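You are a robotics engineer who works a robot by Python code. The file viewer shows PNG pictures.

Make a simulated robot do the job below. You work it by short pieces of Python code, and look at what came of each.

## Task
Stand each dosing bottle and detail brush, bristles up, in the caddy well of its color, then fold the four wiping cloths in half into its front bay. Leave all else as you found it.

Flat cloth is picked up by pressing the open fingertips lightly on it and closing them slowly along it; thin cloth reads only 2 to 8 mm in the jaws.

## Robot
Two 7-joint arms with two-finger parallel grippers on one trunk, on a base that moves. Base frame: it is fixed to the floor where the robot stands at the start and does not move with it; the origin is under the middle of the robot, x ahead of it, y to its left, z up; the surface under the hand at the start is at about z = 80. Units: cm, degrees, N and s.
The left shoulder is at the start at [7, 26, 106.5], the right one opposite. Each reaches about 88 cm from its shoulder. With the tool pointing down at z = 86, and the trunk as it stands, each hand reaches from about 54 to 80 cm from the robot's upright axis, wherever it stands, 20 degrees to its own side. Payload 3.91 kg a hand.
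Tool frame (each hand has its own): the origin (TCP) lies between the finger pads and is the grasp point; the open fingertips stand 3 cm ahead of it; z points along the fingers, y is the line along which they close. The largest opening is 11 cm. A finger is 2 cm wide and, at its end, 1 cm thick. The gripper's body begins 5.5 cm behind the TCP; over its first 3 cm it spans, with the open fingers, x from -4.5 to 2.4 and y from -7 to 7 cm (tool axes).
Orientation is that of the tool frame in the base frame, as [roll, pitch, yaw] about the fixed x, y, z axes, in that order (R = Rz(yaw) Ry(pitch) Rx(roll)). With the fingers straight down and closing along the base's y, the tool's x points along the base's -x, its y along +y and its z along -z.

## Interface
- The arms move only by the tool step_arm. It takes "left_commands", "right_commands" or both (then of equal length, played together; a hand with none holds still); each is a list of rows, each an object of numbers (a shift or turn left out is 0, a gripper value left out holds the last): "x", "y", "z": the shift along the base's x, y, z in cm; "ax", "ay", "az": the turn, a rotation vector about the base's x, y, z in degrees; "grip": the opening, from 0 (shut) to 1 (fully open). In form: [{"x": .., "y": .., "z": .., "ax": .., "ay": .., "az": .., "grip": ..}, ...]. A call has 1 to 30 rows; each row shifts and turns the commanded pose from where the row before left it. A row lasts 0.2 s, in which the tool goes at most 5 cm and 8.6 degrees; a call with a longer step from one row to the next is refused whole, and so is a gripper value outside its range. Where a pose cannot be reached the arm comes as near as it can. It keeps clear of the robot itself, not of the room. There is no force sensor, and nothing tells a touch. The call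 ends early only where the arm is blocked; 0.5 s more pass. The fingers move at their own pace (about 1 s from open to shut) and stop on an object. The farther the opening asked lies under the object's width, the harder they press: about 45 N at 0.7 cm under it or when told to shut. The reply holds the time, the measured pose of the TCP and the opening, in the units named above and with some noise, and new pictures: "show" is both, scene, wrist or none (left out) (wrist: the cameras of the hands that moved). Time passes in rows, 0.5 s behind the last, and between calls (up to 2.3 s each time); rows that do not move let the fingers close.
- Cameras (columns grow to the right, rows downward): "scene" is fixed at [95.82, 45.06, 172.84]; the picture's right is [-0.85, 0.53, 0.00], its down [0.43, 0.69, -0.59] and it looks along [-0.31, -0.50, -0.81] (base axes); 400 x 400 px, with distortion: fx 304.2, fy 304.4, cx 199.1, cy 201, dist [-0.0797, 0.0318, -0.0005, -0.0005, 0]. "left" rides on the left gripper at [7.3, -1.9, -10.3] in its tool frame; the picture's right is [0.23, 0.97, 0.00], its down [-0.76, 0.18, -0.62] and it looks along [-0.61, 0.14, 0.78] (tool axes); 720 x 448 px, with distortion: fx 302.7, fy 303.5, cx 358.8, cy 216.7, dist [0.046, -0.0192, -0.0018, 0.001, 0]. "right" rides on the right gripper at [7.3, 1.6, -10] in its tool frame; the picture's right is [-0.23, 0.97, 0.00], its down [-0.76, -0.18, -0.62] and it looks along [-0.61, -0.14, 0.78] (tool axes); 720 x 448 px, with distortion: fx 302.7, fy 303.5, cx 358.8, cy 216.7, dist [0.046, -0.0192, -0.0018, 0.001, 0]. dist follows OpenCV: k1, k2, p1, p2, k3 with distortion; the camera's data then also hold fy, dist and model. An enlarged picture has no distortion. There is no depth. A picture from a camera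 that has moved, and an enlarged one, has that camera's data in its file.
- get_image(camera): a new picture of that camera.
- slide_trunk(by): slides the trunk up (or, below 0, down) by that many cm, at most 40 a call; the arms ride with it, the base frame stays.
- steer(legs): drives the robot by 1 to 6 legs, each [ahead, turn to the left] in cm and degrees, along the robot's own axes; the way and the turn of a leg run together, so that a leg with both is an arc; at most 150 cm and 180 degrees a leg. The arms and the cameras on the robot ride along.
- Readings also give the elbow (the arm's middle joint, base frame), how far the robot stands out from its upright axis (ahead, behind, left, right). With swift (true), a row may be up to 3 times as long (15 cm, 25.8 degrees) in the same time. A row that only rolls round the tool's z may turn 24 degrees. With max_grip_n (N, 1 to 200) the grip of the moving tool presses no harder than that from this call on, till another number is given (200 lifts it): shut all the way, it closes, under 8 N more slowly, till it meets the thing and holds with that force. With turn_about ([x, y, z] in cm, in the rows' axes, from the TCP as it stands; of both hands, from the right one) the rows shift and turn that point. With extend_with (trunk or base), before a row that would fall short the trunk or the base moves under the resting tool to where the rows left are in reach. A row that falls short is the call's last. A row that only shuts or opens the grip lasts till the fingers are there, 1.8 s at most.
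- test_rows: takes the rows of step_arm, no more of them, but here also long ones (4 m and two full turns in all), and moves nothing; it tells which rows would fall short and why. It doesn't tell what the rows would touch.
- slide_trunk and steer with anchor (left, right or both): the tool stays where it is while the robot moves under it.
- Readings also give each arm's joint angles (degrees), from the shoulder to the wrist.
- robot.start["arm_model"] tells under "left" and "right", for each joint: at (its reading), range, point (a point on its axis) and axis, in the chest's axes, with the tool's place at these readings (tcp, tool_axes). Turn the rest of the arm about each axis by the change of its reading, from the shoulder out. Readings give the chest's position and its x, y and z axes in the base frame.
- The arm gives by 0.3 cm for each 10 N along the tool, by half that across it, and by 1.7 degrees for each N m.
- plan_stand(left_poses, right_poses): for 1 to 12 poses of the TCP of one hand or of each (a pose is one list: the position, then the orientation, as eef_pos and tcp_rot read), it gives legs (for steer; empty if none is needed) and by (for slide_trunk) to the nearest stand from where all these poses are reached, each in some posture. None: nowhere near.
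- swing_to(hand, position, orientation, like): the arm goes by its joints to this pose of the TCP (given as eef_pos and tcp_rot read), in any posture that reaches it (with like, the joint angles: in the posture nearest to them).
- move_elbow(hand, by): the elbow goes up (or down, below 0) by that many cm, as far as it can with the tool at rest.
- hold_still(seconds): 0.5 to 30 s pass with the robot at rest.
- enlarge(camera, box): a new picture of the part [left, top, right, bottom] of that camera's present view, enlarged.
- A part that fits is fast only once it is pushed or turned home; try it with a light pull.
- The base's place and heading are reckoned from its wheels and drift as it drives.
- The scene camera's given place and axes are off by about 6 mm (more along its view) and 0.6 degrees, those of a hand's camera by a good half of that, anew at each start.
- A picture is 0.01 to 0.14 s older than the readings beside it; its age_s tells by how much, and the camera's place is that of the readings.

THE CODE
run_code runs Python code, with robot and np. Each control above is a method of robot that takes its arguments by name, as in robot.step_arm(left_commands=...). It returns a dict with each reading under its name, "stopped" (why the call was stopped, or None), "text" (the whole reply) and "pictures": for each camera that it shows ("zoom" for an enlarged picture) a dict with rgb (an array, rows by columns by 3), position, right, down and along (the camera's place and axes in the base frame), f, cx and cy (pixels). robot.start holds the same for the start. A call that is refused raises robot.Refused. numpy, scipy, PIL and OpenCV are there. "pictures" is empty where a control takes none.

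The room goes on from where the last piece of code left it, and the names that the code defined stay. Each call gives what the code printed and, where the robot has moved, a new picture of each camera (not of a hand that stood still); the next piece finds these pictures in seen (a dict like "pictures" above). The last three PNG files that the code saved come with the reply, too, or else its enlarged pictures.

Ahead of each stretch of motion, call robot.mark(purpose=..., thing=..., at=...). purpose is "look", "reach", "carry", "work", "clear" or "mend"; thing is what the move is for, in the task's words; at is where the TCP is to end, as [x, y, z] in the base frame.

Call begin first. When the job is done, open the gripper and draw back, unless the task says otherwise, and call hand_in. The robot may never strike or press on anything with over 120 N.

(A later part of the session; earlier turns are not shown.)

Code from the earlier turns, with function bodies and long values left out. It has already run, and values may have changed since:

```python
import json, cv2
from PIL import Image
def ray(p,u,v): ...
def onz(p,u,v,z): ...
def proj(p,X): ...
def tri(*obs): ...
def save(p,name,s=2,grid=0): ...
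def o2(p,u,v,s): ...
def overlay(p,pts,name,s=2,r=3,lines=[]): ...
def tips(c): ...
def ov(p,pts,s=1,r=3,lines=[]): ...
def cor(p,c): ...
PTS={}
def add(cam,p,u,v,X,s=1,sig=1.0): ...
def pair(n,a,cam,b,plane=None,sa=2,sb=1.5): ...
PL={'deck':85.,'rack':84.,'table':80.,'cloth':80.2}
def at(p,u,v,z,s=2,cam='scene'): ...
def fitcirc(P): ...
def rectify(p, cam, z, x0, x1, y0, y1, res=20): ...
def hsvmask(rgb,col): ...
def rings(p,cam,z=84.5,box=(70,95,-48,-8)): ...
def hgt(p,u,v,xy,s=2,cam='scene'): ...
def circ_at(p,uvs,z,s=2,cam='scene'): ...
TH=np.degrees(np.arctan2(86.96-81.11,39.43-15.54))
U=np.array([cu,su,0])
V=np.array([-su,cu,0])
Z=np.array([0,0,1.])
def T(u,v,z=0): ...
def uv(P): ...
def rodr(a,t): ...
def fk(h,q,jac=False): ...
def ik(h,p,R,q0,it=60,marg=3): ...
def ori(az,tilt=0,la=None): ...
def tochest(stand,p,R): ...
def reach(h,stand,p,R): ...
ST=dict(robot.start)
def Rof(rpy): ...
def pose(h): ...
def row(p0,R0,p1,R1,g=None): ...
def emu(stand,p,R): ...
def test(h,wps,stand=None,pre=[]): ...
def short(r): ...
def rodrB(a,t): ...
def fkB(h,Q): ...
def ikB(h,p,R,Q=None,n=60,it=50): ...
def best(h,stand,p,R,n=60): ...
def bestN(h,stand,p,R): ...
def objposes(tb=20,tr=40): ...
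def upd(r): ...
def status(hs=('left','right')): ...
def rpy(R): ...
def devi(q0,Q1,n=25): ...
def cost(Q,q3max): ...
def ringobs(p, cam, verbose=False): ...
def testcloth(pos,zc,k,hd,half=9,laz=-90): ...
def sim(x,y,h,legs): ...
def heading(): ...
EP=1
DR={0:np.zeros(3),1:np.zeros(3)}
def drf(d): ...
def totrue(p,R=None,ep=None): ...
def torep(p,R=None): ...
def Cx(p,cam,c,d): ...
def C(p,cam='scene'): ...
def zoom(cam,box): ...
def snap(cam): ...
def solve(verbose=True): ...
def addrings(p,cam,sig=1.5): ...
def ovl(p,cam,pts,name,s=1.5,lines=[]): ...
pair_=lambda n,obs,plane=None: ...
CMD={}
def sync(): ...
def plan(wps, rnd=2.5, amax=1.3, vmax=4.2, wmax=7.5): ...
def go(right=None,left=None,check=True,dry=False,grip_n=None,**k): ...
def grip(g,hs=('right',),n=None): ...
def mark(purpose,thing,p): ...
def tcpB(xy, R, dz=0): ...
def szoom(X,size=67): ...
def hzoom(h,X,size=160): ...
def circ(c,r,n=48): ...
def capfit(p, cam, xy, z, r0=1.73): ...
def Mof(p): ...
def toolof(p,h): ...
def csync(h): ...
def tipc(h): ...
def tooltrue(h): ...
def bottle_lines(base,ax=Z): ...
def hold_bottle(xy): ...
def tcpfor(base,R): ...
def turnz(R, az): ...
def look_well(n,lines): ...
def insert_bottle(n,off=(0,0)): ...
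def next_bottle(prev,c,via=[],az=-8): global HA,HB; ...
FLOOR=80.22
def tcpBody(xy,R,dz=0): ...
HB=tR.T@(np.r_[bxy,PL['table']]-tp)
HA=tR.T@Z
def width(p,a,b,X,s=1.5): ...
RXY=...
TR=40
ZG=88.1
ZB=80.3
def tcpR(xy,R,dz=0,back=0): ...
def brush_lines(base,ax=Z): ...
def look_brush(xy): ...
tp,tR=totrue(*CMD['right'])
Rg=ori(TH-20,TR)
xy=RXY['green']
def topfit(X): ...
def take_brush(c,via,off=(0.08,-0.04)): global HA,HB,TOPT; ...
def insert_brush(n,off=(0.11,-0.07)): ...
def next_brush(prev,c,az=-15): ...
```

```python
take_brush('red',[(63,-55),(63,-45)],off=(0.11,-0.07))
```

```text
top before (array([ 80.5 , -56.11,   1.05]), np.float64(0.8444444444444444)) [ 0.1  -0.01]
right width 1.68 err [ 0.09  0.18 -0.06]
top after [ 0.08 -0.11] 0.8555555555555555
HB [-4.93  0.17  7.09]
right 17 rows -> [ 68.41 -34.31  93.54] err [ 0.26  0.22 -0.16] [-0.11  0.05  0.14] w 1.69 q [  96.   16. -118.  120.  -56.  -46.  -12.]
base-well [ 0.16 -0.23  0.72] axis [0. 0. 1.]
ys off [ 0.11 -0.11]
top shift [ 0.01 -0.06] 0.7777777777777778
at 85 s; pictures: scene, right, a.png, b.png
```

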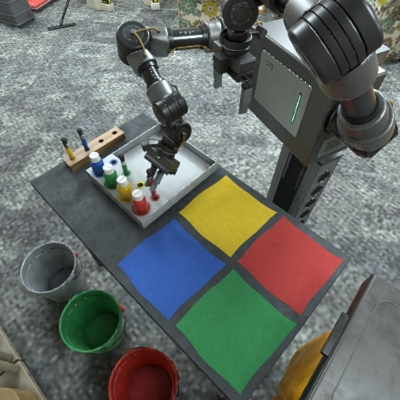

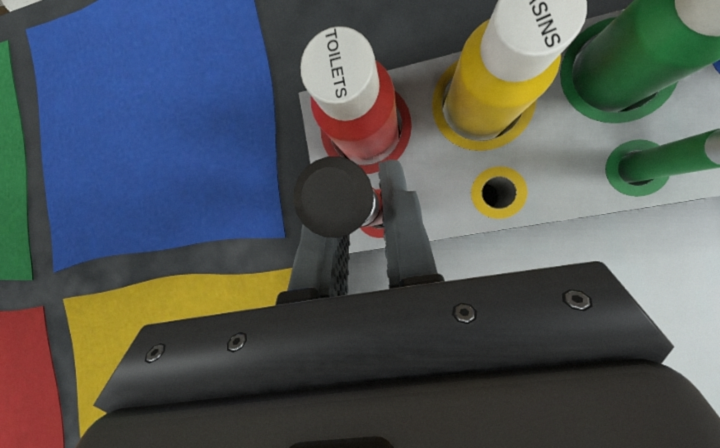

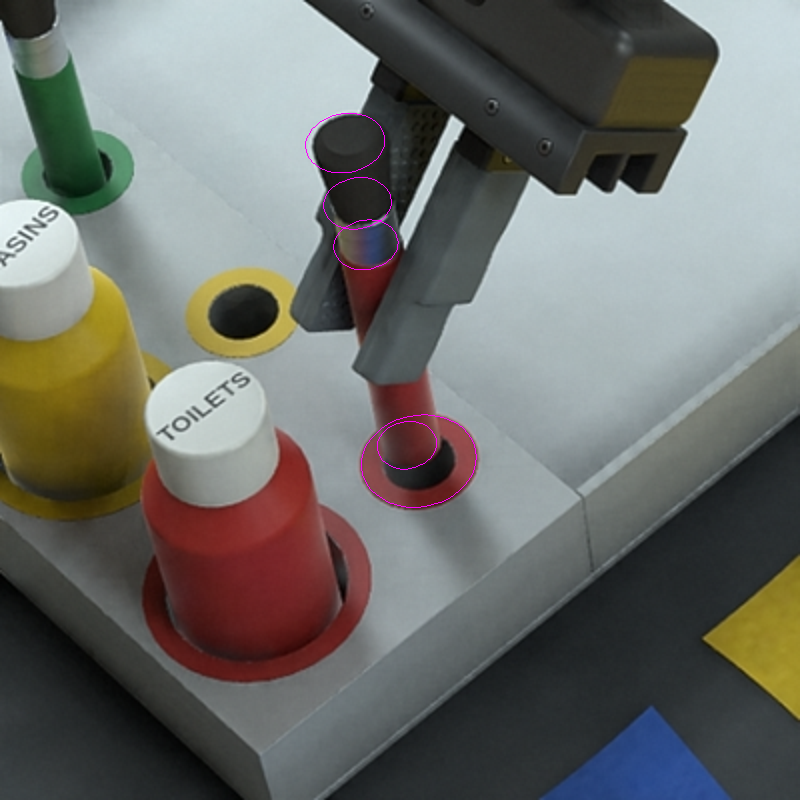

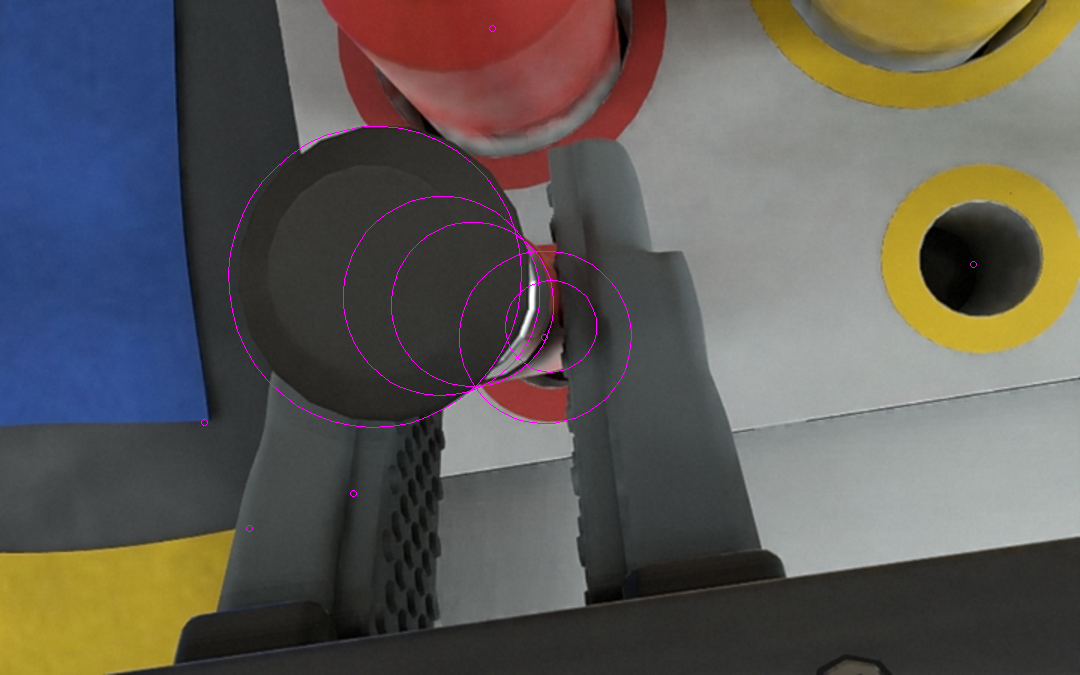

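```python
if insert_brush('rs',(0.12,-0.05)): next_brush('red','blue')
```

```text
right 5 rows -> [ 68.37 -34.1   88.76] err [ 0.15  0.4  -0.14] [-0.08  0.01  0.05] w 1.69 q [  90.   17. -119.  115.  -50.  -51.  -20.]
tool err [-0.01  0.09  0.04] top shift [ 0.04 -0.08] r 1.0334449086086095 0.8888888888888888
right width 3.99 err [ 0.11  0.21 -0.2 ]
right 16 rows -> [ 71.32 -73.21  88.68] err [ 0.13  0.26 -0.19] [-0.3   0.31 -0.13] w 3.99 q [  88.   53. -118.   83.  -24.  -16.  -66.]
handle in tool [0.1  0.07 0.95]
at 90 s; pictures: scene, right, c.png, a.png, b.png
```

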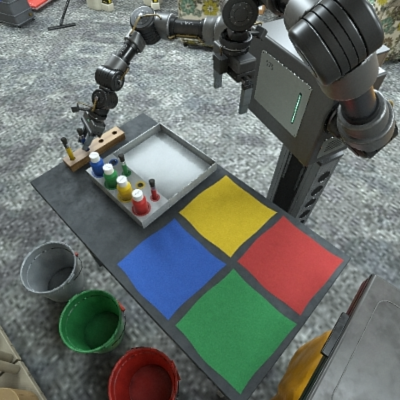

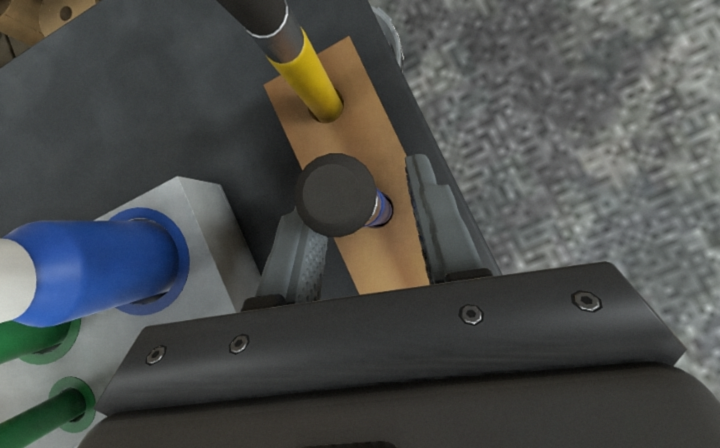

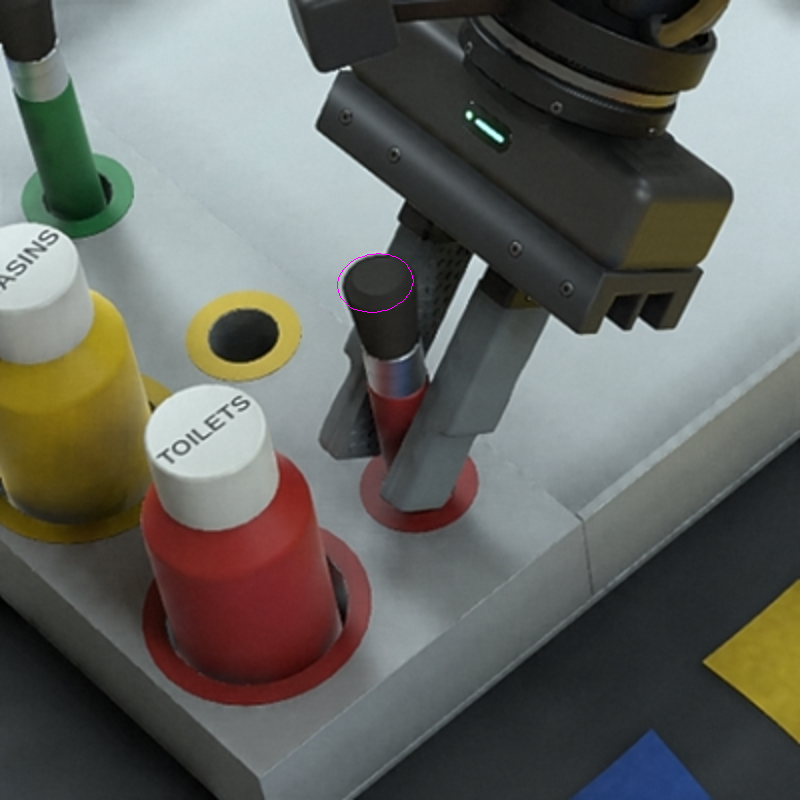

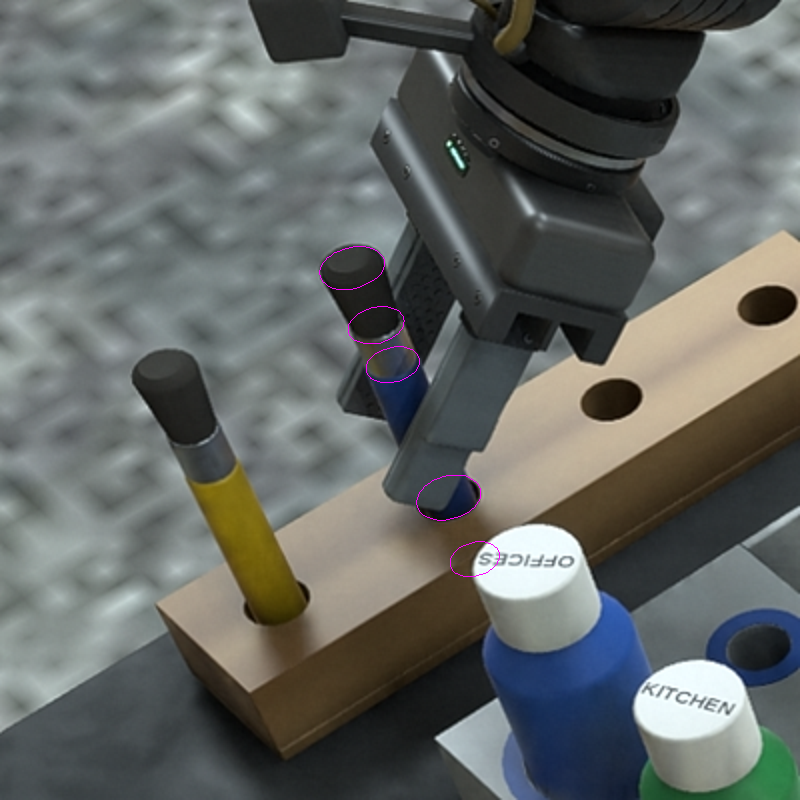

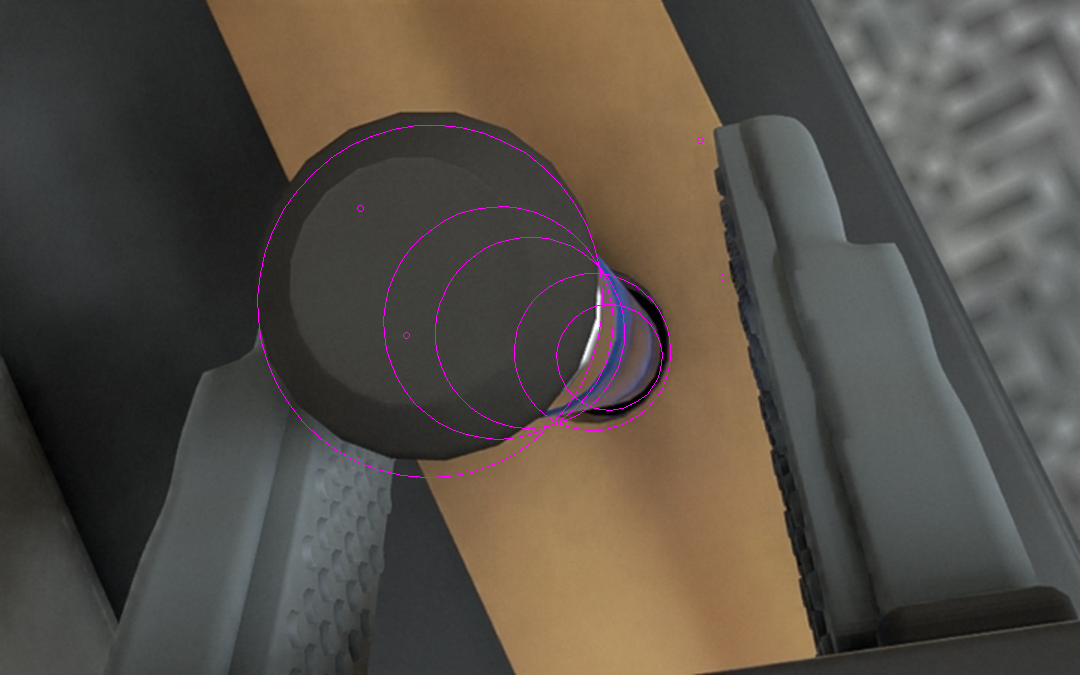

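```python
take_brush('blue',[(68.5,-65)],off=(0.11,-0.05))
```

```text
top before (array([ 87.3 , -54.42,   1.04]), np.float64(0.7666666666666667)) [0.1 0. ]
right width 1.68 err [ 0.14  0.19 -0.05]
top after [0.13 0.03] 0.6666666666666666
HB [-4.84 -0.01  7.03]
right 10 rows -> [ 68.3  -58.8   93.47] err [ 0.19  0.2  -0.13] [-0.13  0.16 -0.05] w 1.68 q [  96.   54. -119.  109.  -31.  -26.  -64.]
base-well [ 0.12 -0.12  0.68] axis [0. 0. 1.]
top shift [-0.02  0.04] 0.8888888888888888
at 94 s; pictures: scene, right, a.png, b.png
```

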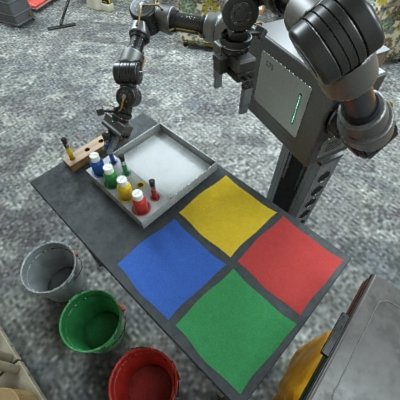

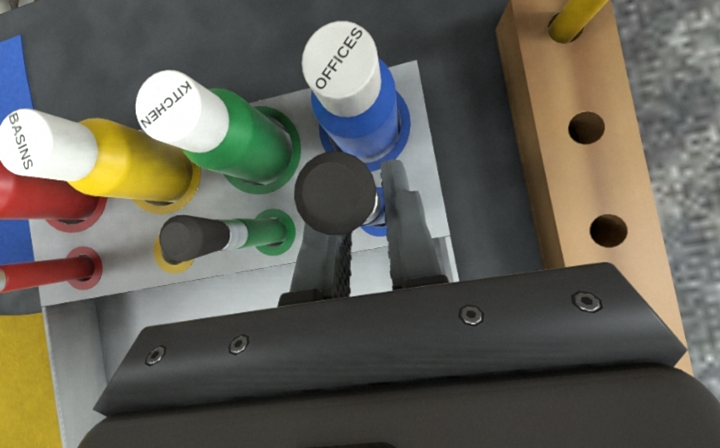

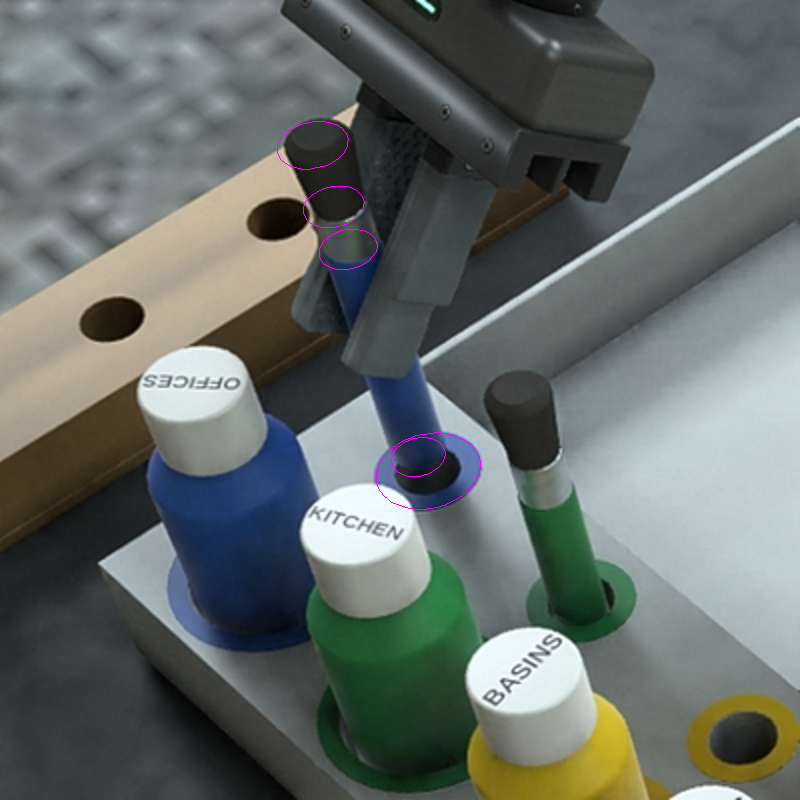

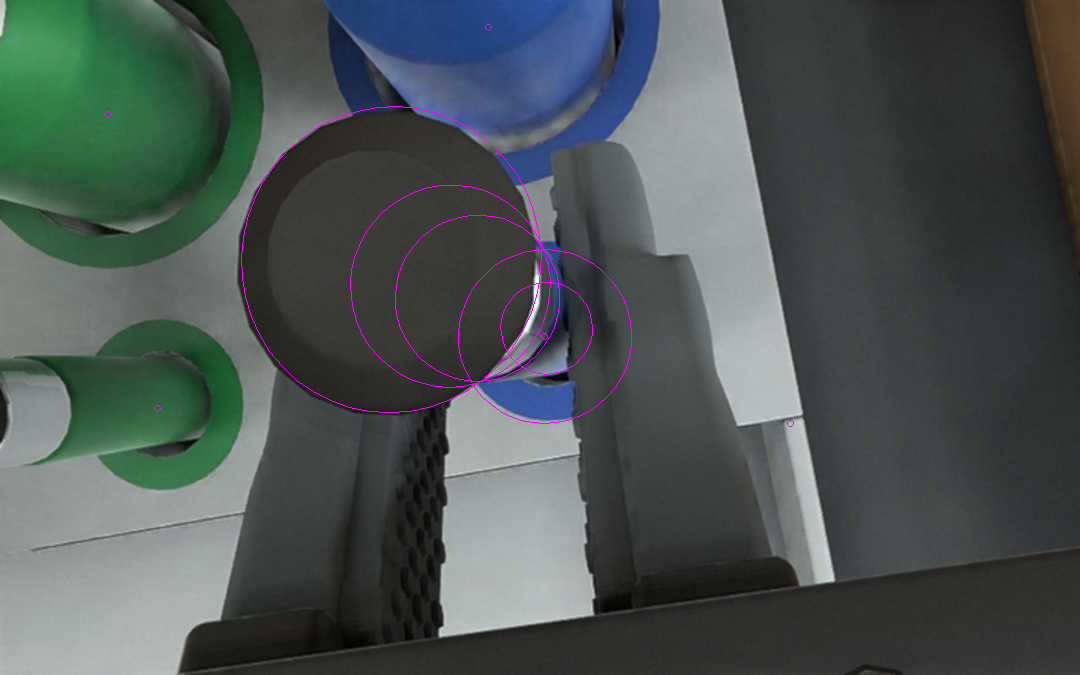

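```python
if insert_brush('bs',(0.14,-0.04)): next_brush('blue','yellow',az=-10)
```

```text
right 5 rows -> [ 68.28 -58.74  88.75] err [ 0.11  0.22 -0.05] [-0.03 -0.    0.01] w 1.68 q [  89.   52. -119.  105.  -24.  -28.  -69.]
tool err [-0.04  0.01  0.04] top shift [-0.02  0.03] r 1.0444909242677016 0.9555555555555556
right width 3.98 err [ 0.15  0.22 -0.08]
right 11 rows -> [ 78.31 -73.21  88.78] err [ 0.11  0.27 -0.09] [0.23 0.02 0.22] w 3.98 q [  86.   42. -118.   64.  -22.   -3.  -70.]
handle in tool [0.02 0.08 1.06]
at 99 s; pictures: scene, right, c.png, a.png, b.png
```

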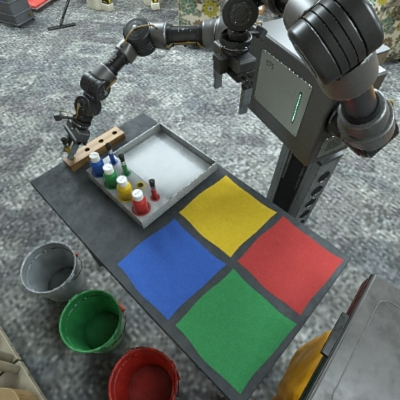

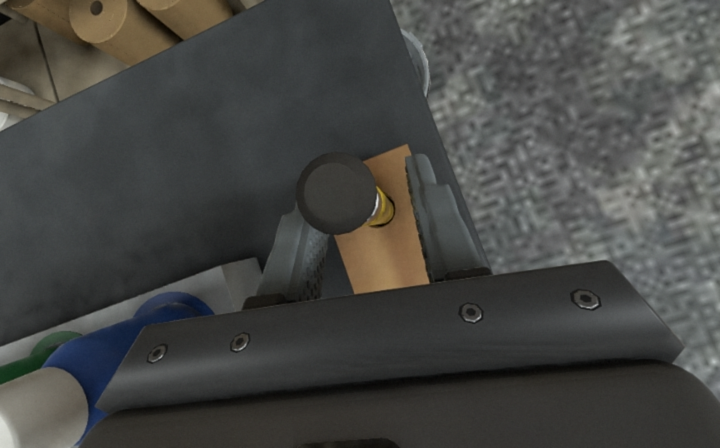

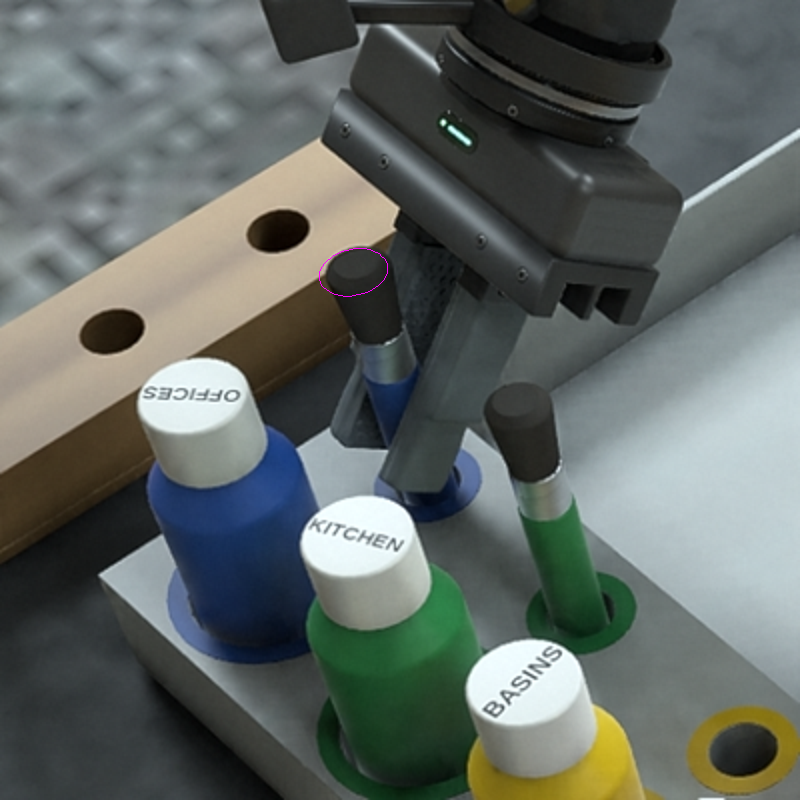

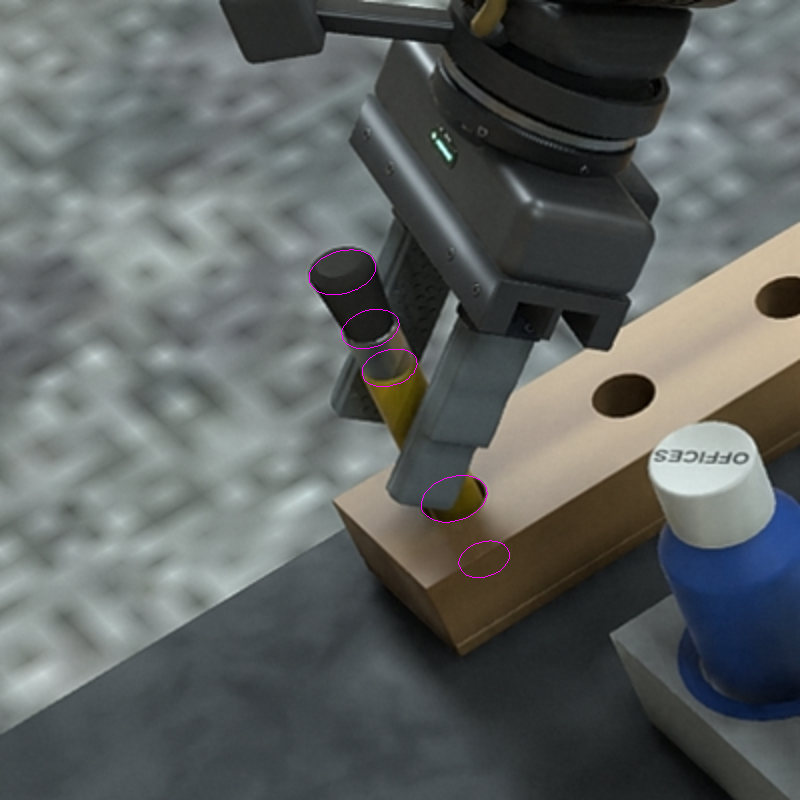

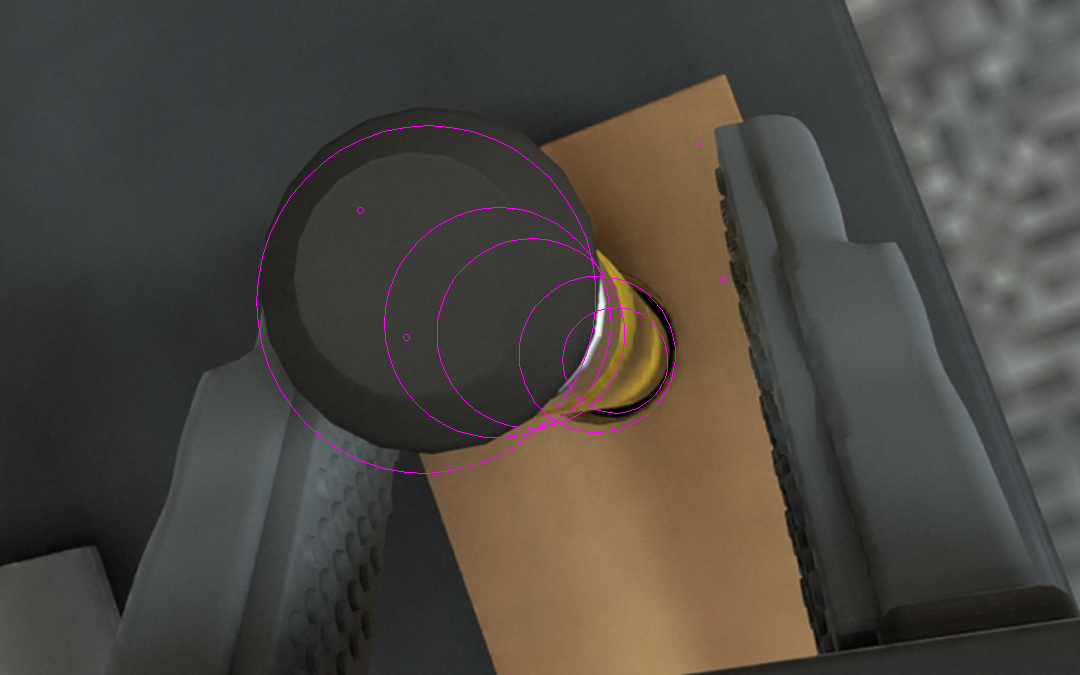

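```python
take_brush('yellow',[(63.8,-66),(62.8,-57),(63.3,-47)],off=(0.12,-0.05))
```

```text
top before (array([ 94.12, -52.75,   1.05]), np.float64(0.8222222222222222)) [ 0.12 -0.03]
right width 1.71 err [ 0.21  0.14 -0.13]
top after [ 0.09 -0.1 ] 0.7888888888888889
HB [-4.95  0.19  7.06]
right 18 rows -> [ 68.41 -42.46  93.57] err [ 0.24  0.25 -0.12] [-0.1   0.26 -0.4 ] w 1.71 q [  96.   31. -119.  120.  -44.  -43.  -32.]
base-well [ 0.14 -0.12  0.7 ] axis [0. 0. 1.]
top shift [-0.02 -0.1 ] 0.8888888888888888
at 104 s; pictures: scene, right, a.png, b.png
```

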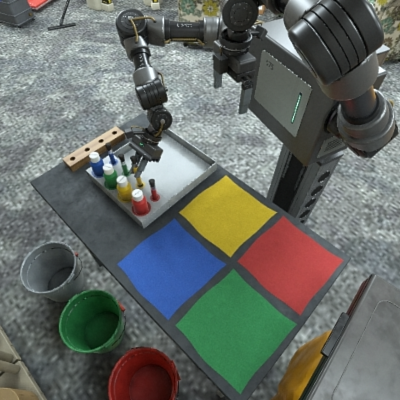

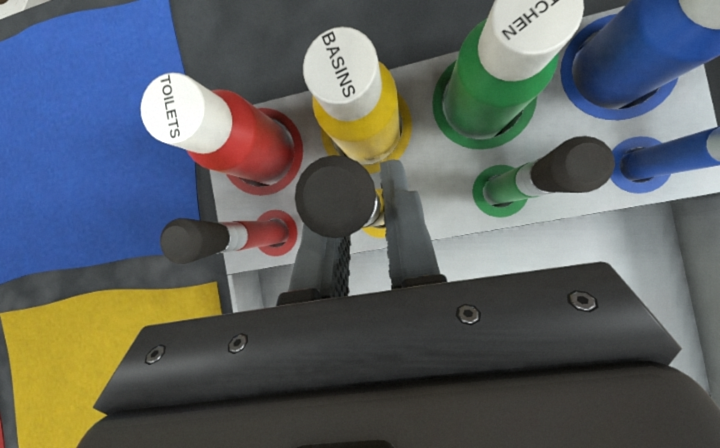

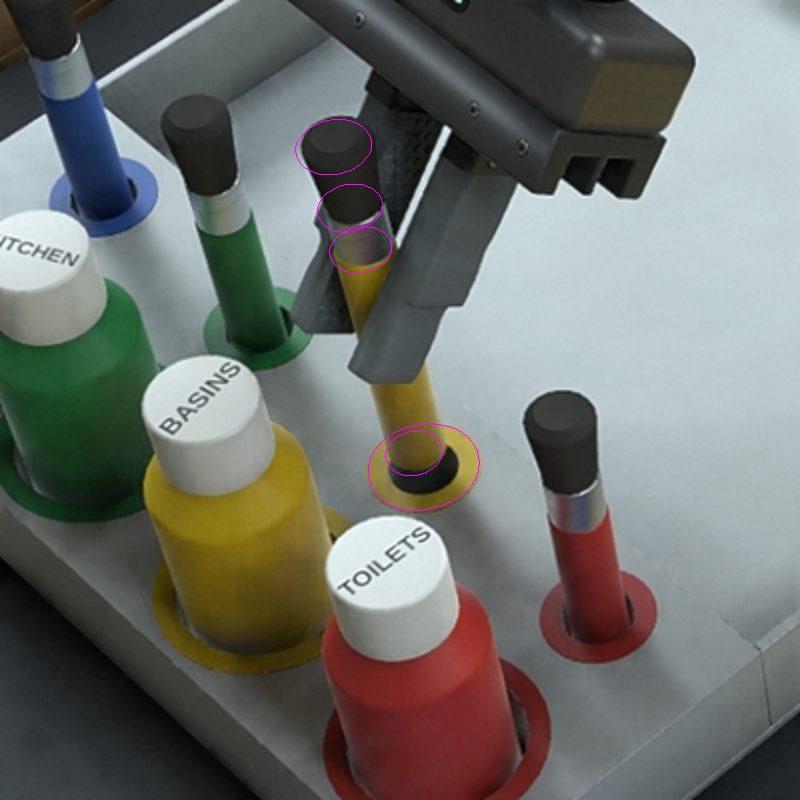

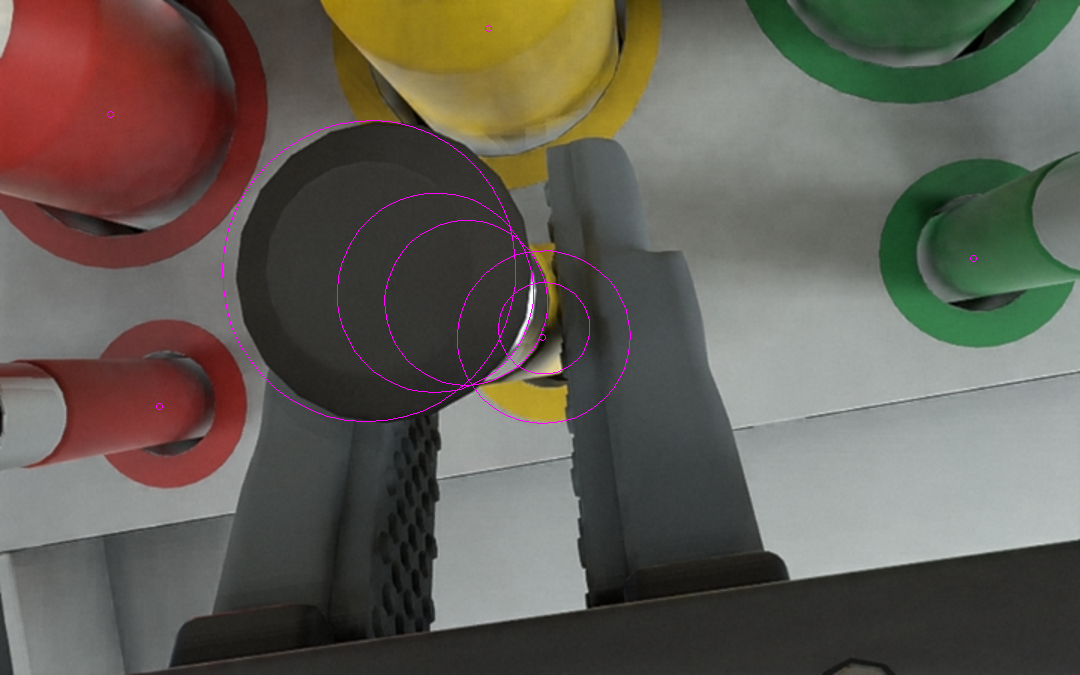

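```python
if insert_brush('ys',(0.13,-0.03)):
    tp,tR=totrue(*CMD['right']);mark('clear','yellow detail brush',tp-6*U+[0,0,3]);grip(0.36)
def outline(p,cam,col,z=80.1,box=(25,105,-60,55),res=10):
    im,xs,ys=rectify(p,cam,z,*box,res);m=hsvmask(im,col);m=cv2.morphologyEx(m,cv2.MORPH_OPEN,np.ones((3,3)))
    cs,_=cv2.findContours(m,cv2.RETR_EXTERNAL,cv2.CHAIN_APPROX_NONE);c=max(cs,key=cv2.contourArea)[:,0]
    return np.array([uv(x) for x in np.c_[xs[c[:,1]],ys[c[:,0]]]]),cv2.contourArea(c)/res**2
zc2=zoom('scene',[105,165,360,400]);OUT={}
for col in('yellow','blue','red','green'):
    P,A=outline(zc2,'scene',col,box=(25,105,-17,55));OUT[col]=P;c0=P.mean(0);print(col,'centre',c0,'area',A)
    for dv in(-11,-9,-6,-3,0,3,6,9,11):
        s_=P[np.abs(P[:,1]-c0[1]-dv)<0.3];print('   v',round(c0[1]+dv,1),'u',s_[:,0].min().round(1),s_[:,0].max().round(1),'mid',((s_[:,0].min()+s_[:,0].max())/2).round(2))
    s_=P[np.abs(P[:,0]-c0[0])<0.3];print('   v range at mid',s_[:,1].min().round(1),s_[:,1].max().round(1))
status()
```

```text
right 5 rows -> [ 68.4  -42.45  88.82] err [ 0.18  0.23 -0.08] [-0.1   0.08  0.1 ] w 1.71 q [  90.   31. -121.  115.  -36.  -46.  -40.]
tool err [ 0.03 -0.03  0.02] top shift [ 0.01 -0.11] r 1.0459099111936807 0.9333333333333333
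right width 3.9 err [ 0.08  0.29 -0.11]
yellow centre [ 53.28 -13.32] area 639.895
   v -24.3 u 40.1 65.6 mid 52.86
   v -22.3 u 40.4 65.6 mid 53.02
   v -19.3 u 40.7 65.9 mid 53.33
   v -16.3 u 40.9 66.4 mid 53.64
   v -13.3 u 40.8 66.6 mid 53.71
   v -10.3 u 41.0 66.5 mid 53.72
   v -7.3 u 41.1 66.2 mid 53.66
   v -4.3 u 41.0 66.1 mid 53.56
   v -2.3 u 40.7 66.1 mid 53.39
   v range at mid -26.5 -0.6
blue centre [ 81.15 -13.32] area 643.155
   v -24.3 u 68.0 93.6 mid 80.82
   v -22.3 u 68.3 93.6 mid 80.97
   v -19.3 u 68.7 93.9 mid 81.28
   v -16.3 u 68.7 94.4 mid 81.56
   v -13.3 u 68.8 94.6 mid 81.68
   v -10.3 u 68.9 94.4 mid 81.65
   v -7.3 u 69.0 94.1 mid 81.58
   v -4.3 u 68.9 94.0 mid 81.45
   v -2.3 u 68.6 94.0 mid 81.35
   v range at mid -26.5 -0.6
red centre [53.28 14.07] area 623.51
   v 3.1 u 40.3 65.5 mid 52.92
   v 5.1 u 40.6 65.6 mid 53.08
   v 8.1 u 41.0 65.8 mid 53.37
   v 11.1 u 41.1 66.3 mid 53.68
   v 14.1 u 41.1 66.5 mid 53.8
   v 17.1 u 41.1 66.4 mid 53.77
   v 20.1 u 41.3 66.1 mid 53.69
   v 23.1 u 41.2 65.9 mid 53.57
   v 25.1 u 40.9 65.9 mid 53.44
   v range at mid 1.1 26.6
green centre [81.11 14.19] area 629.055
   v 3.2 u 68.1 93.5 mid 80.79
   v 5.2 u 68.4 93.5 mid 80.92
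   v 8.2 u 68.8 93.7 mid 81.26
   v 11.2 u 68.9 94.2 mid 81.54
   v 14.2 u 68.8 94.4 mid 81.62
   v 17.2 u 68.9 94.3 mid 81.64
   v 20.2 u 69.1 94.0 mid 81.55
   v 23.2 u 69.0 93.9 mid 81.45
   v 25.2 u 68.7 93.8 mid 81.27
   v range at mid 1.1 26.7
left [ 51.27 -18.04 127.82] [180.0, 0.0, 176.2] w 11.0 [137.1, 5.5, -78.4, 112.7, -82.0, 48.7, -154.0] elb [ 59.56   5.7  151.7 ]
right [ 68.17 -41.87  88.81] [179.9, -40.1, 14.0] w 3.9 [89.8, 31.3, -121.4, 115.6, -35.8, -47.3, -40.3] elb [ 46.32 -63.54 121.8 ]
t 106.4 base [22.41, -4.74, -4.0] chest [22.42, -4.63, 123.53]
at 106 s; pictures: scene, right, c.png
```

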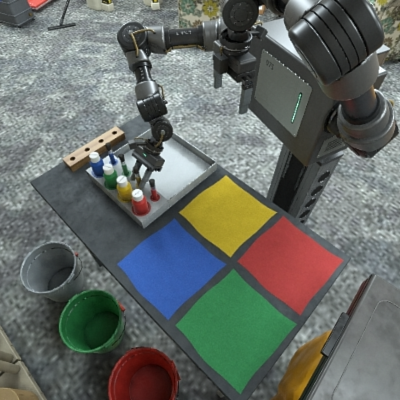

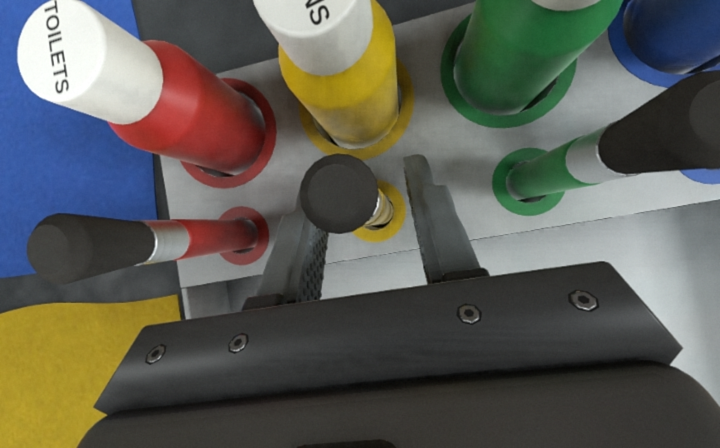

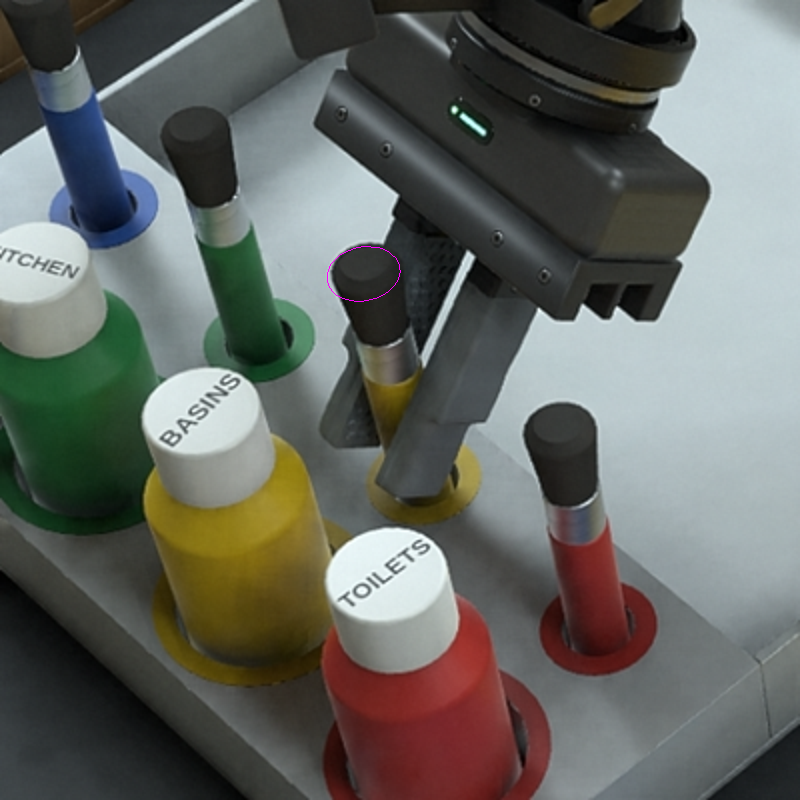

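```python
HALF=9.0
def pairp(u,v,z,psi=0,tilt=0,half=None):
    # z is the fingertips' height; (u,v) the point between the two pairs of fingertips
    half=HALF if half is None else half
    R=ori(TH+psi-90,tilt,TH+psi);vv=rodr(Z,np.radians(psi))@V;c=T(u,v,z)-3*R[:,2]
    return (c-half*vv,R),(c+half*vv,R)
def gop(wps,**k):
    # wps: (u,v,z,psi,tilt,grip,vlim)
    Rr=[];Ll=[]
    for w in wps:
        w=list(w)+[None]*(7-len(w));r_,l_=pairp(*w[:5]);Rr.append((*r_,w[5],w[6]));Ll.append((*l_,w[5],w[6]))
    return go(right=Rr,left=Ll,**k)
def hd_now(): return heading()+DR[EP][2]-TH
def pos_now(): return uv(totrue(ST['chest position']))[:2]
def preturn(u,v,hd_to):
    d=hd_now()-hd_to;p0=pos_now();a=np.radians(d);x=np.array([u,v])-p0
    return (*(p0+[x[0]*np.cos(a)-x[1]*np.sin(a),x[0]*np.sin(a)+x[1]*np.cos(a)]),d)
csync('left');csync('right');print(hd_now(),pos_now(),preturn(63,-46.6,-42))
tp,tR=totrue(*CMD['right']);lp,lR=totrue(*CMD['left'])
def approach_blue():
    r1,l1=pairp(81.2,-13.4,88);r2,l2=pairp(80,-13.4,98.5)
    Rw=[(tp-6*U+[0,0,2.5],tR),(T(62,-37,101.5),ori(TH-35,25,TH),0.41),r2,r1]
    Lw=[(lp+T(2,4,-2),ori(195),0.41),(T(64,-4,114),ori(240)),l2,l1]
    return Rw,Lw
Rw,Lw=approach_blue();u1,v1,d=preturn(63,-46.6,-42)
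ex=[pairp(81.2,-13.4,80),pairp(81.2,-13.4,95),pairp(u1,v1,107,d)]
go(right=Rw+[e[0] for e in ex],left=Lw+[e[1] for e in ex],dry=True)
```

```text
-17.84254777865139 [ 20.98 -10.18] (np.float64(74.22484173164682), np.float64(-26.211909782503426), np.float64(24.15745222134861))
33 rows; test: right hand would fall short: row 18, 19, 20, 21, 22, 23, 24 (row 18: joint 2 at its end (1 is at the shoulder); short by 3.1 cm and 0.0 degrees; another posture of the arm reaches the last pose; with extend_with the robot looks for a place from which the rows are in reach)
at 106 s; pictures: scene
```

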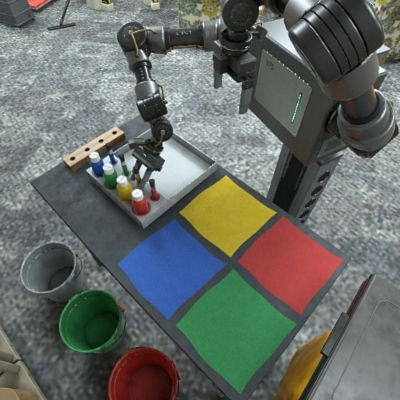

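```python
def back(w,hd):
    # pose that becomes w once the base has turned to heading hd
    A=rodr(Z,np.radians(hd_now()-hd));c=T(*pos_now());return (c+A@(w[0]-c),A@w[1],*w[2:])
def rigid(a,b,n=3): return [tuple(np.array(a[:5],float)+(np.array(b[:5],float)-a[:5])*t) for t in np.linspace(0,1,n+1)[1:]]
def bay_from(hd_pick,u=63,v=-46.6,z=107,hd_to=-42):
    d=hd_pick-hd_to;p0=pos_now();a=np.radians(d);x=np.array([u,v])-p0
    return (*(p0+[x[0]*np.cos(a)-x[1]*np.sin(a),x[0]*np.sin(a)+x[1]*np.cos(a)]),z,d,0)
def seq(items):
    Rw=[];Lw=[]
    for w,hd in items:
        r_,l_=pairp(*w[:5]);Rw.append(back(r_,hd));Lw.append(back(l_,hd))
    return Rw,Lw
HD=-5
def approach_blue():
    (r2,),(l2,)=seq([((80,-13.4,99,0,0),HD)])
    return [(tp-6*U+[0,0,2.5],tR),(T(63,-40,101),ori(TH-35,25,TH),0.41),r2],[(lp+T(1,0,-1),ori(190),0.41),(T(66,-12,115),ori(230)),l2]
Rw,Lw=approach_blue();print(uv(Rw[-1][0]),uv(Lw[-1][0]),bay_from(HD))
a,b=seq([((81.2,-13.4,80,0,0),HD),((81.2,-13.4,95,0,0),HD),(bay_from(HD),HD),((63,-46.6,91,0,0),-42),((49.5,-46.6,81,0,30),-42),((47,-46.6,92,0,20),-42)])
go(right=Rw+a,left=Lw+b,dry=True)
```

```text
[ 75.81 -35.21 102.  ] [ 79.81 -17.66 102.  ] (np.float64(76.4564889344525), np.float64(-13.9748909769647), 107, 37, 0)
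44 rows; test: left hand would fall short: row 27, 28, 29 (row 27: joint 2, 5 at its end (1 is at the shoulder); short by 2.1 cm and 4.0 degrees; another posture of the arm reaches the last pose; with extend_with the robot looks for a place from which the rows are in reach)
at 106 s; pictures: scene
```

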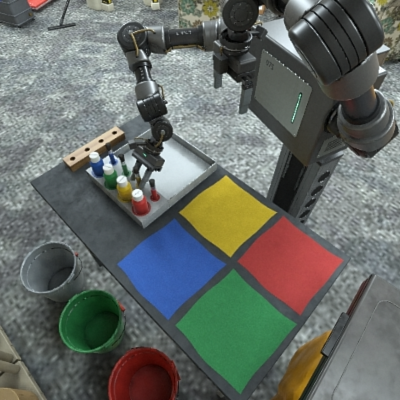

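```python
for hb_,vb,uf in[(-48,-46.6,49.5),(-52,-46.6,49.5),(-48,-45.5,50.5),(-55,-46,49.5)]:
    a,b=seq([((81.2,-13.4,80,0,0),HD),((81.2,-13.4,95,0,0),HD),(bay_from(HD,v=vb,hd_to=hb_),HD),((63,vb,91,0,0),hb_),((uf,vb,81,0,30),hb_),((uf-2.5,vb,90,0,20),hb_)])
    print(hb_,vb,uf,end=' ');go(right=Rw+a,left=Lw+b,dry=True)
```

```text
-48 -46.6 49.5 44 rows; test: every row is in reach
-52 -46.6 49.5 45 rows; test: right hand would fall short: row 22, 23 (row 22: the arm would meet the robot's body; short by 1.0 cm and 3.0 degrees; another posture of the arm reaches the last pose; with extend_with the robot looks for a place from which the rows are in reach)
-48 -45.5 50.5 44 rows; test: every row is in reach
-55 -46 49.5 45 rows; test: right hand would fall short: row 21, 22, 23, 24 (row 21: the arm would meet the robot's body; short by 1.0 cm and 2.0 degrees; another posture of the arm reaches the last pose; with extend_with the robot looks for a place from which the rows are in reach)
at 106 s; pictures: scene
```

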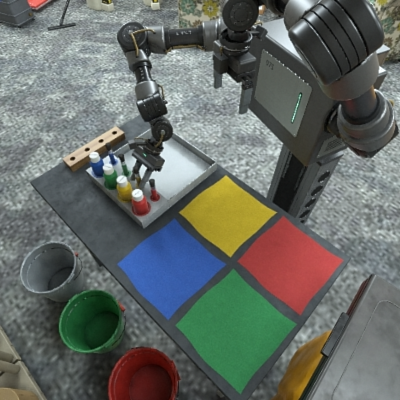

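```python
HB_=-47;VB=-46.2
def markp(purpose,thing,w): mark(purpose,thing,pairp(*w[:5])[0][0])
def turn(hd):
    global EP
    d=DR[EP].copy();r=upd(robot.steer(legs=[[0,float(hd-hd_now())]]));EP+=1;DR[EP]=d
    csync('left');csync('right');print('heading',hd_now(),pos_now(),ST['chest position'][2]);return r
markp('reach','blue wiping cloth',(81.2,-13.4,80,0,0))
if go(right=Rw,left=Lw) is not None:
    turn(HD);status()
```

```text
right 20 rows -> [ 76.04 -35.01 101.89] err [ 0.17  0.25 -0.11] [ 0.11 -0.5   0.06] w 4.51 q [ 108.    1. -118.   72.  -69.   25.   66.]
left 20 rows -> [ 79.76 -17.66 102.06] err [-0.05 -0.01  0.06] [ 0.1   0.2  -0.14] w 4.52 q [ 109.    8. -116.   81.  -70.   22. -103.]
heading -4.904477599082755 [ 21.   -10.06] 123.44
left [ 79.66  -3.59 102.05] [179.8, 0.1, -76.1] w 4.52 [109.1, 8.5, -116.5, 81.0, -69.7, 22.4, -103.1] elb [ 66.16  15.41 134.5 ]
right [ 79.99 -21.4  101.9 ] [-179.5, 0.1, -75.8] w 4.51 [108.1, 1.3, -117.7, 71.6, -69.1, 25.2, 65.5] elb [ 62.08 -37.44 133.8 ]
t 112.5 base [22.9, -4.49, 9.2] chest [22.42, -4.51, 123.44]
at 112 s; pictures: scene, right, left
```

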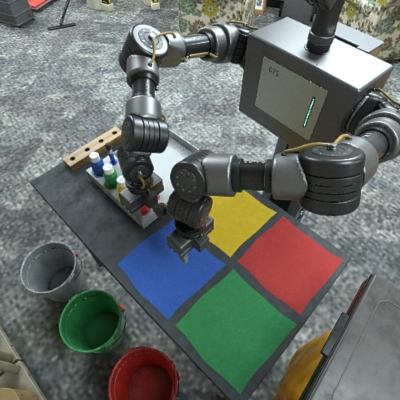

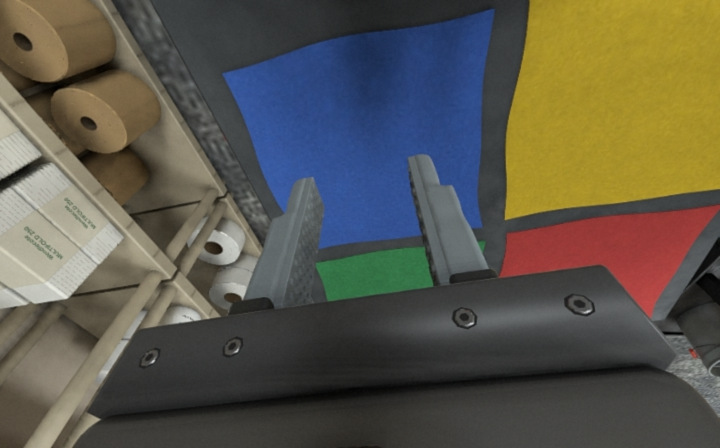

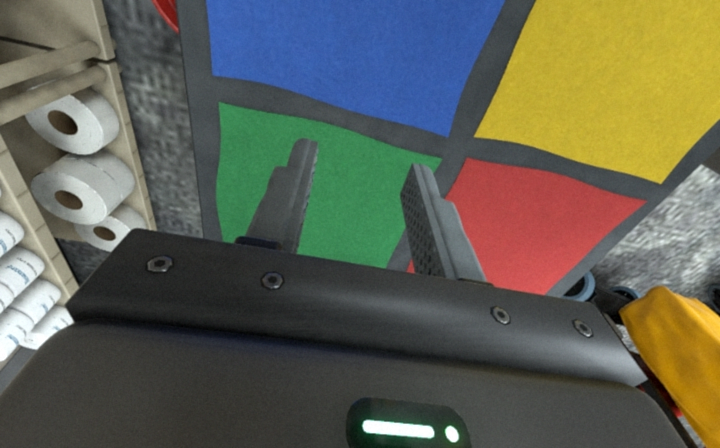

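```python
def topuv(p,cam,z,u0,u1,v0,v1,res=10):
    us=np.arange(u1,u0,-1/res);vs=np.arange(v1,v0,-1/res);UU,VV=np.meshgrid(us,vs,indexing='ij')
    P=UU[...,None]*U+VV[...,None]*V+z*Z;q=C(p,cam);Pf=P.reshape(-1,3);px=proj(q,Pf).reshape(*UU.shape,2).astype('f')
    D=Pf-q['position'];dep=(D@q['along']/np.linalg.norm(D,axis=1)).reshape(UU.shape);px[dep<0.5]=-99
    return cv2.remap(p['rgb'],px[...,0],px[...,1],cv2.INTER_CUBIC),us,vs
def edges(p,cam,col,uc,vc,z=80.08):
    im,us,vs=topuv(p,cam,z,uc-16,uc+16,vc-16,vc+16);m=cv2.morphologyEx(hsvmask(im,col),cv2.MORPH_OPEN,np.ones((3,3)))
    for dv in(-11,-9,-7,-4,0,4,7,9,11):
        i=np.nonzero(m[:,np.abs(vs-vc-dv).argmin()])[0]
        if len(i): print('  ',cam,'v',round(vc+dv,1),'u',us[i[-1]].round(1),us[i[0]].round(1),'len',round(us[i[0]]-us[i[-1]],1),'mid',round((us[i[0]]+us[i[-1]])/2,2))
    for du in(-10,0,10):
        i=np.nonzero(m[np.abs(us-uc-du).argmin()])[0]
        if len(i): print('  ',cam,'u',round(uc+du,1),'v',vs[i[-1]].round(1),vs[i[0]].round(1))
    return im
ims=[edges(snap(h),h,'blue',81.2,-13.4) for h in('left','right')]
Image.fromarray(np.hstack(ims)).resize((1280,640)).save('a.png')
```

```text
left v -9.4 u 69.5 81.6 len 12.1 mid 75.55
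   left v -6.4 u 69.6 93.8 len 24.2 mid 81.7
   left v -4.4 u 69.6 94.2 len 24.6 mid 81.9
   left v -2.4 u 69.4 94.2 len 24.8 mid 81.8
   left u 71.2 v -11.8 0.1
   left u 81.2 v -9.5 -0.2
   left u 91.2 v -7.0 -0.5
   right v -24.4 u 68.2 93.5 len 25.3 mid 80.85
   right v -22.4 u 68.5 93.4 len 24.9 mid 80.95
   right v -20.4 u 68.8 93.6 len 24.8 mid 81.2
   right v -17.4 u 69.0 94.0 len 25.0 mid 81.5
   right v -13.4 u 68.9 94.4 len 25.5 mid 81.65
   right v -9.4 u 69.1 94.3 len 25.2 mid 81.7
   right v -6.4 u 69.2 89.3 len 20.1 mid 79.25
   right v -4.4 u 69.1 90.2 len 21.1 mid 79.65
   right v -2.4 u 68.8 91.1 len 22.3 mid 79.95
   right u 71.2 v -25.0 -3.8
   right u 81.2 v -25.9 -0.5
   right u 91.2 v -25.6 -0.8
at 112 s; pictures: a.png
```

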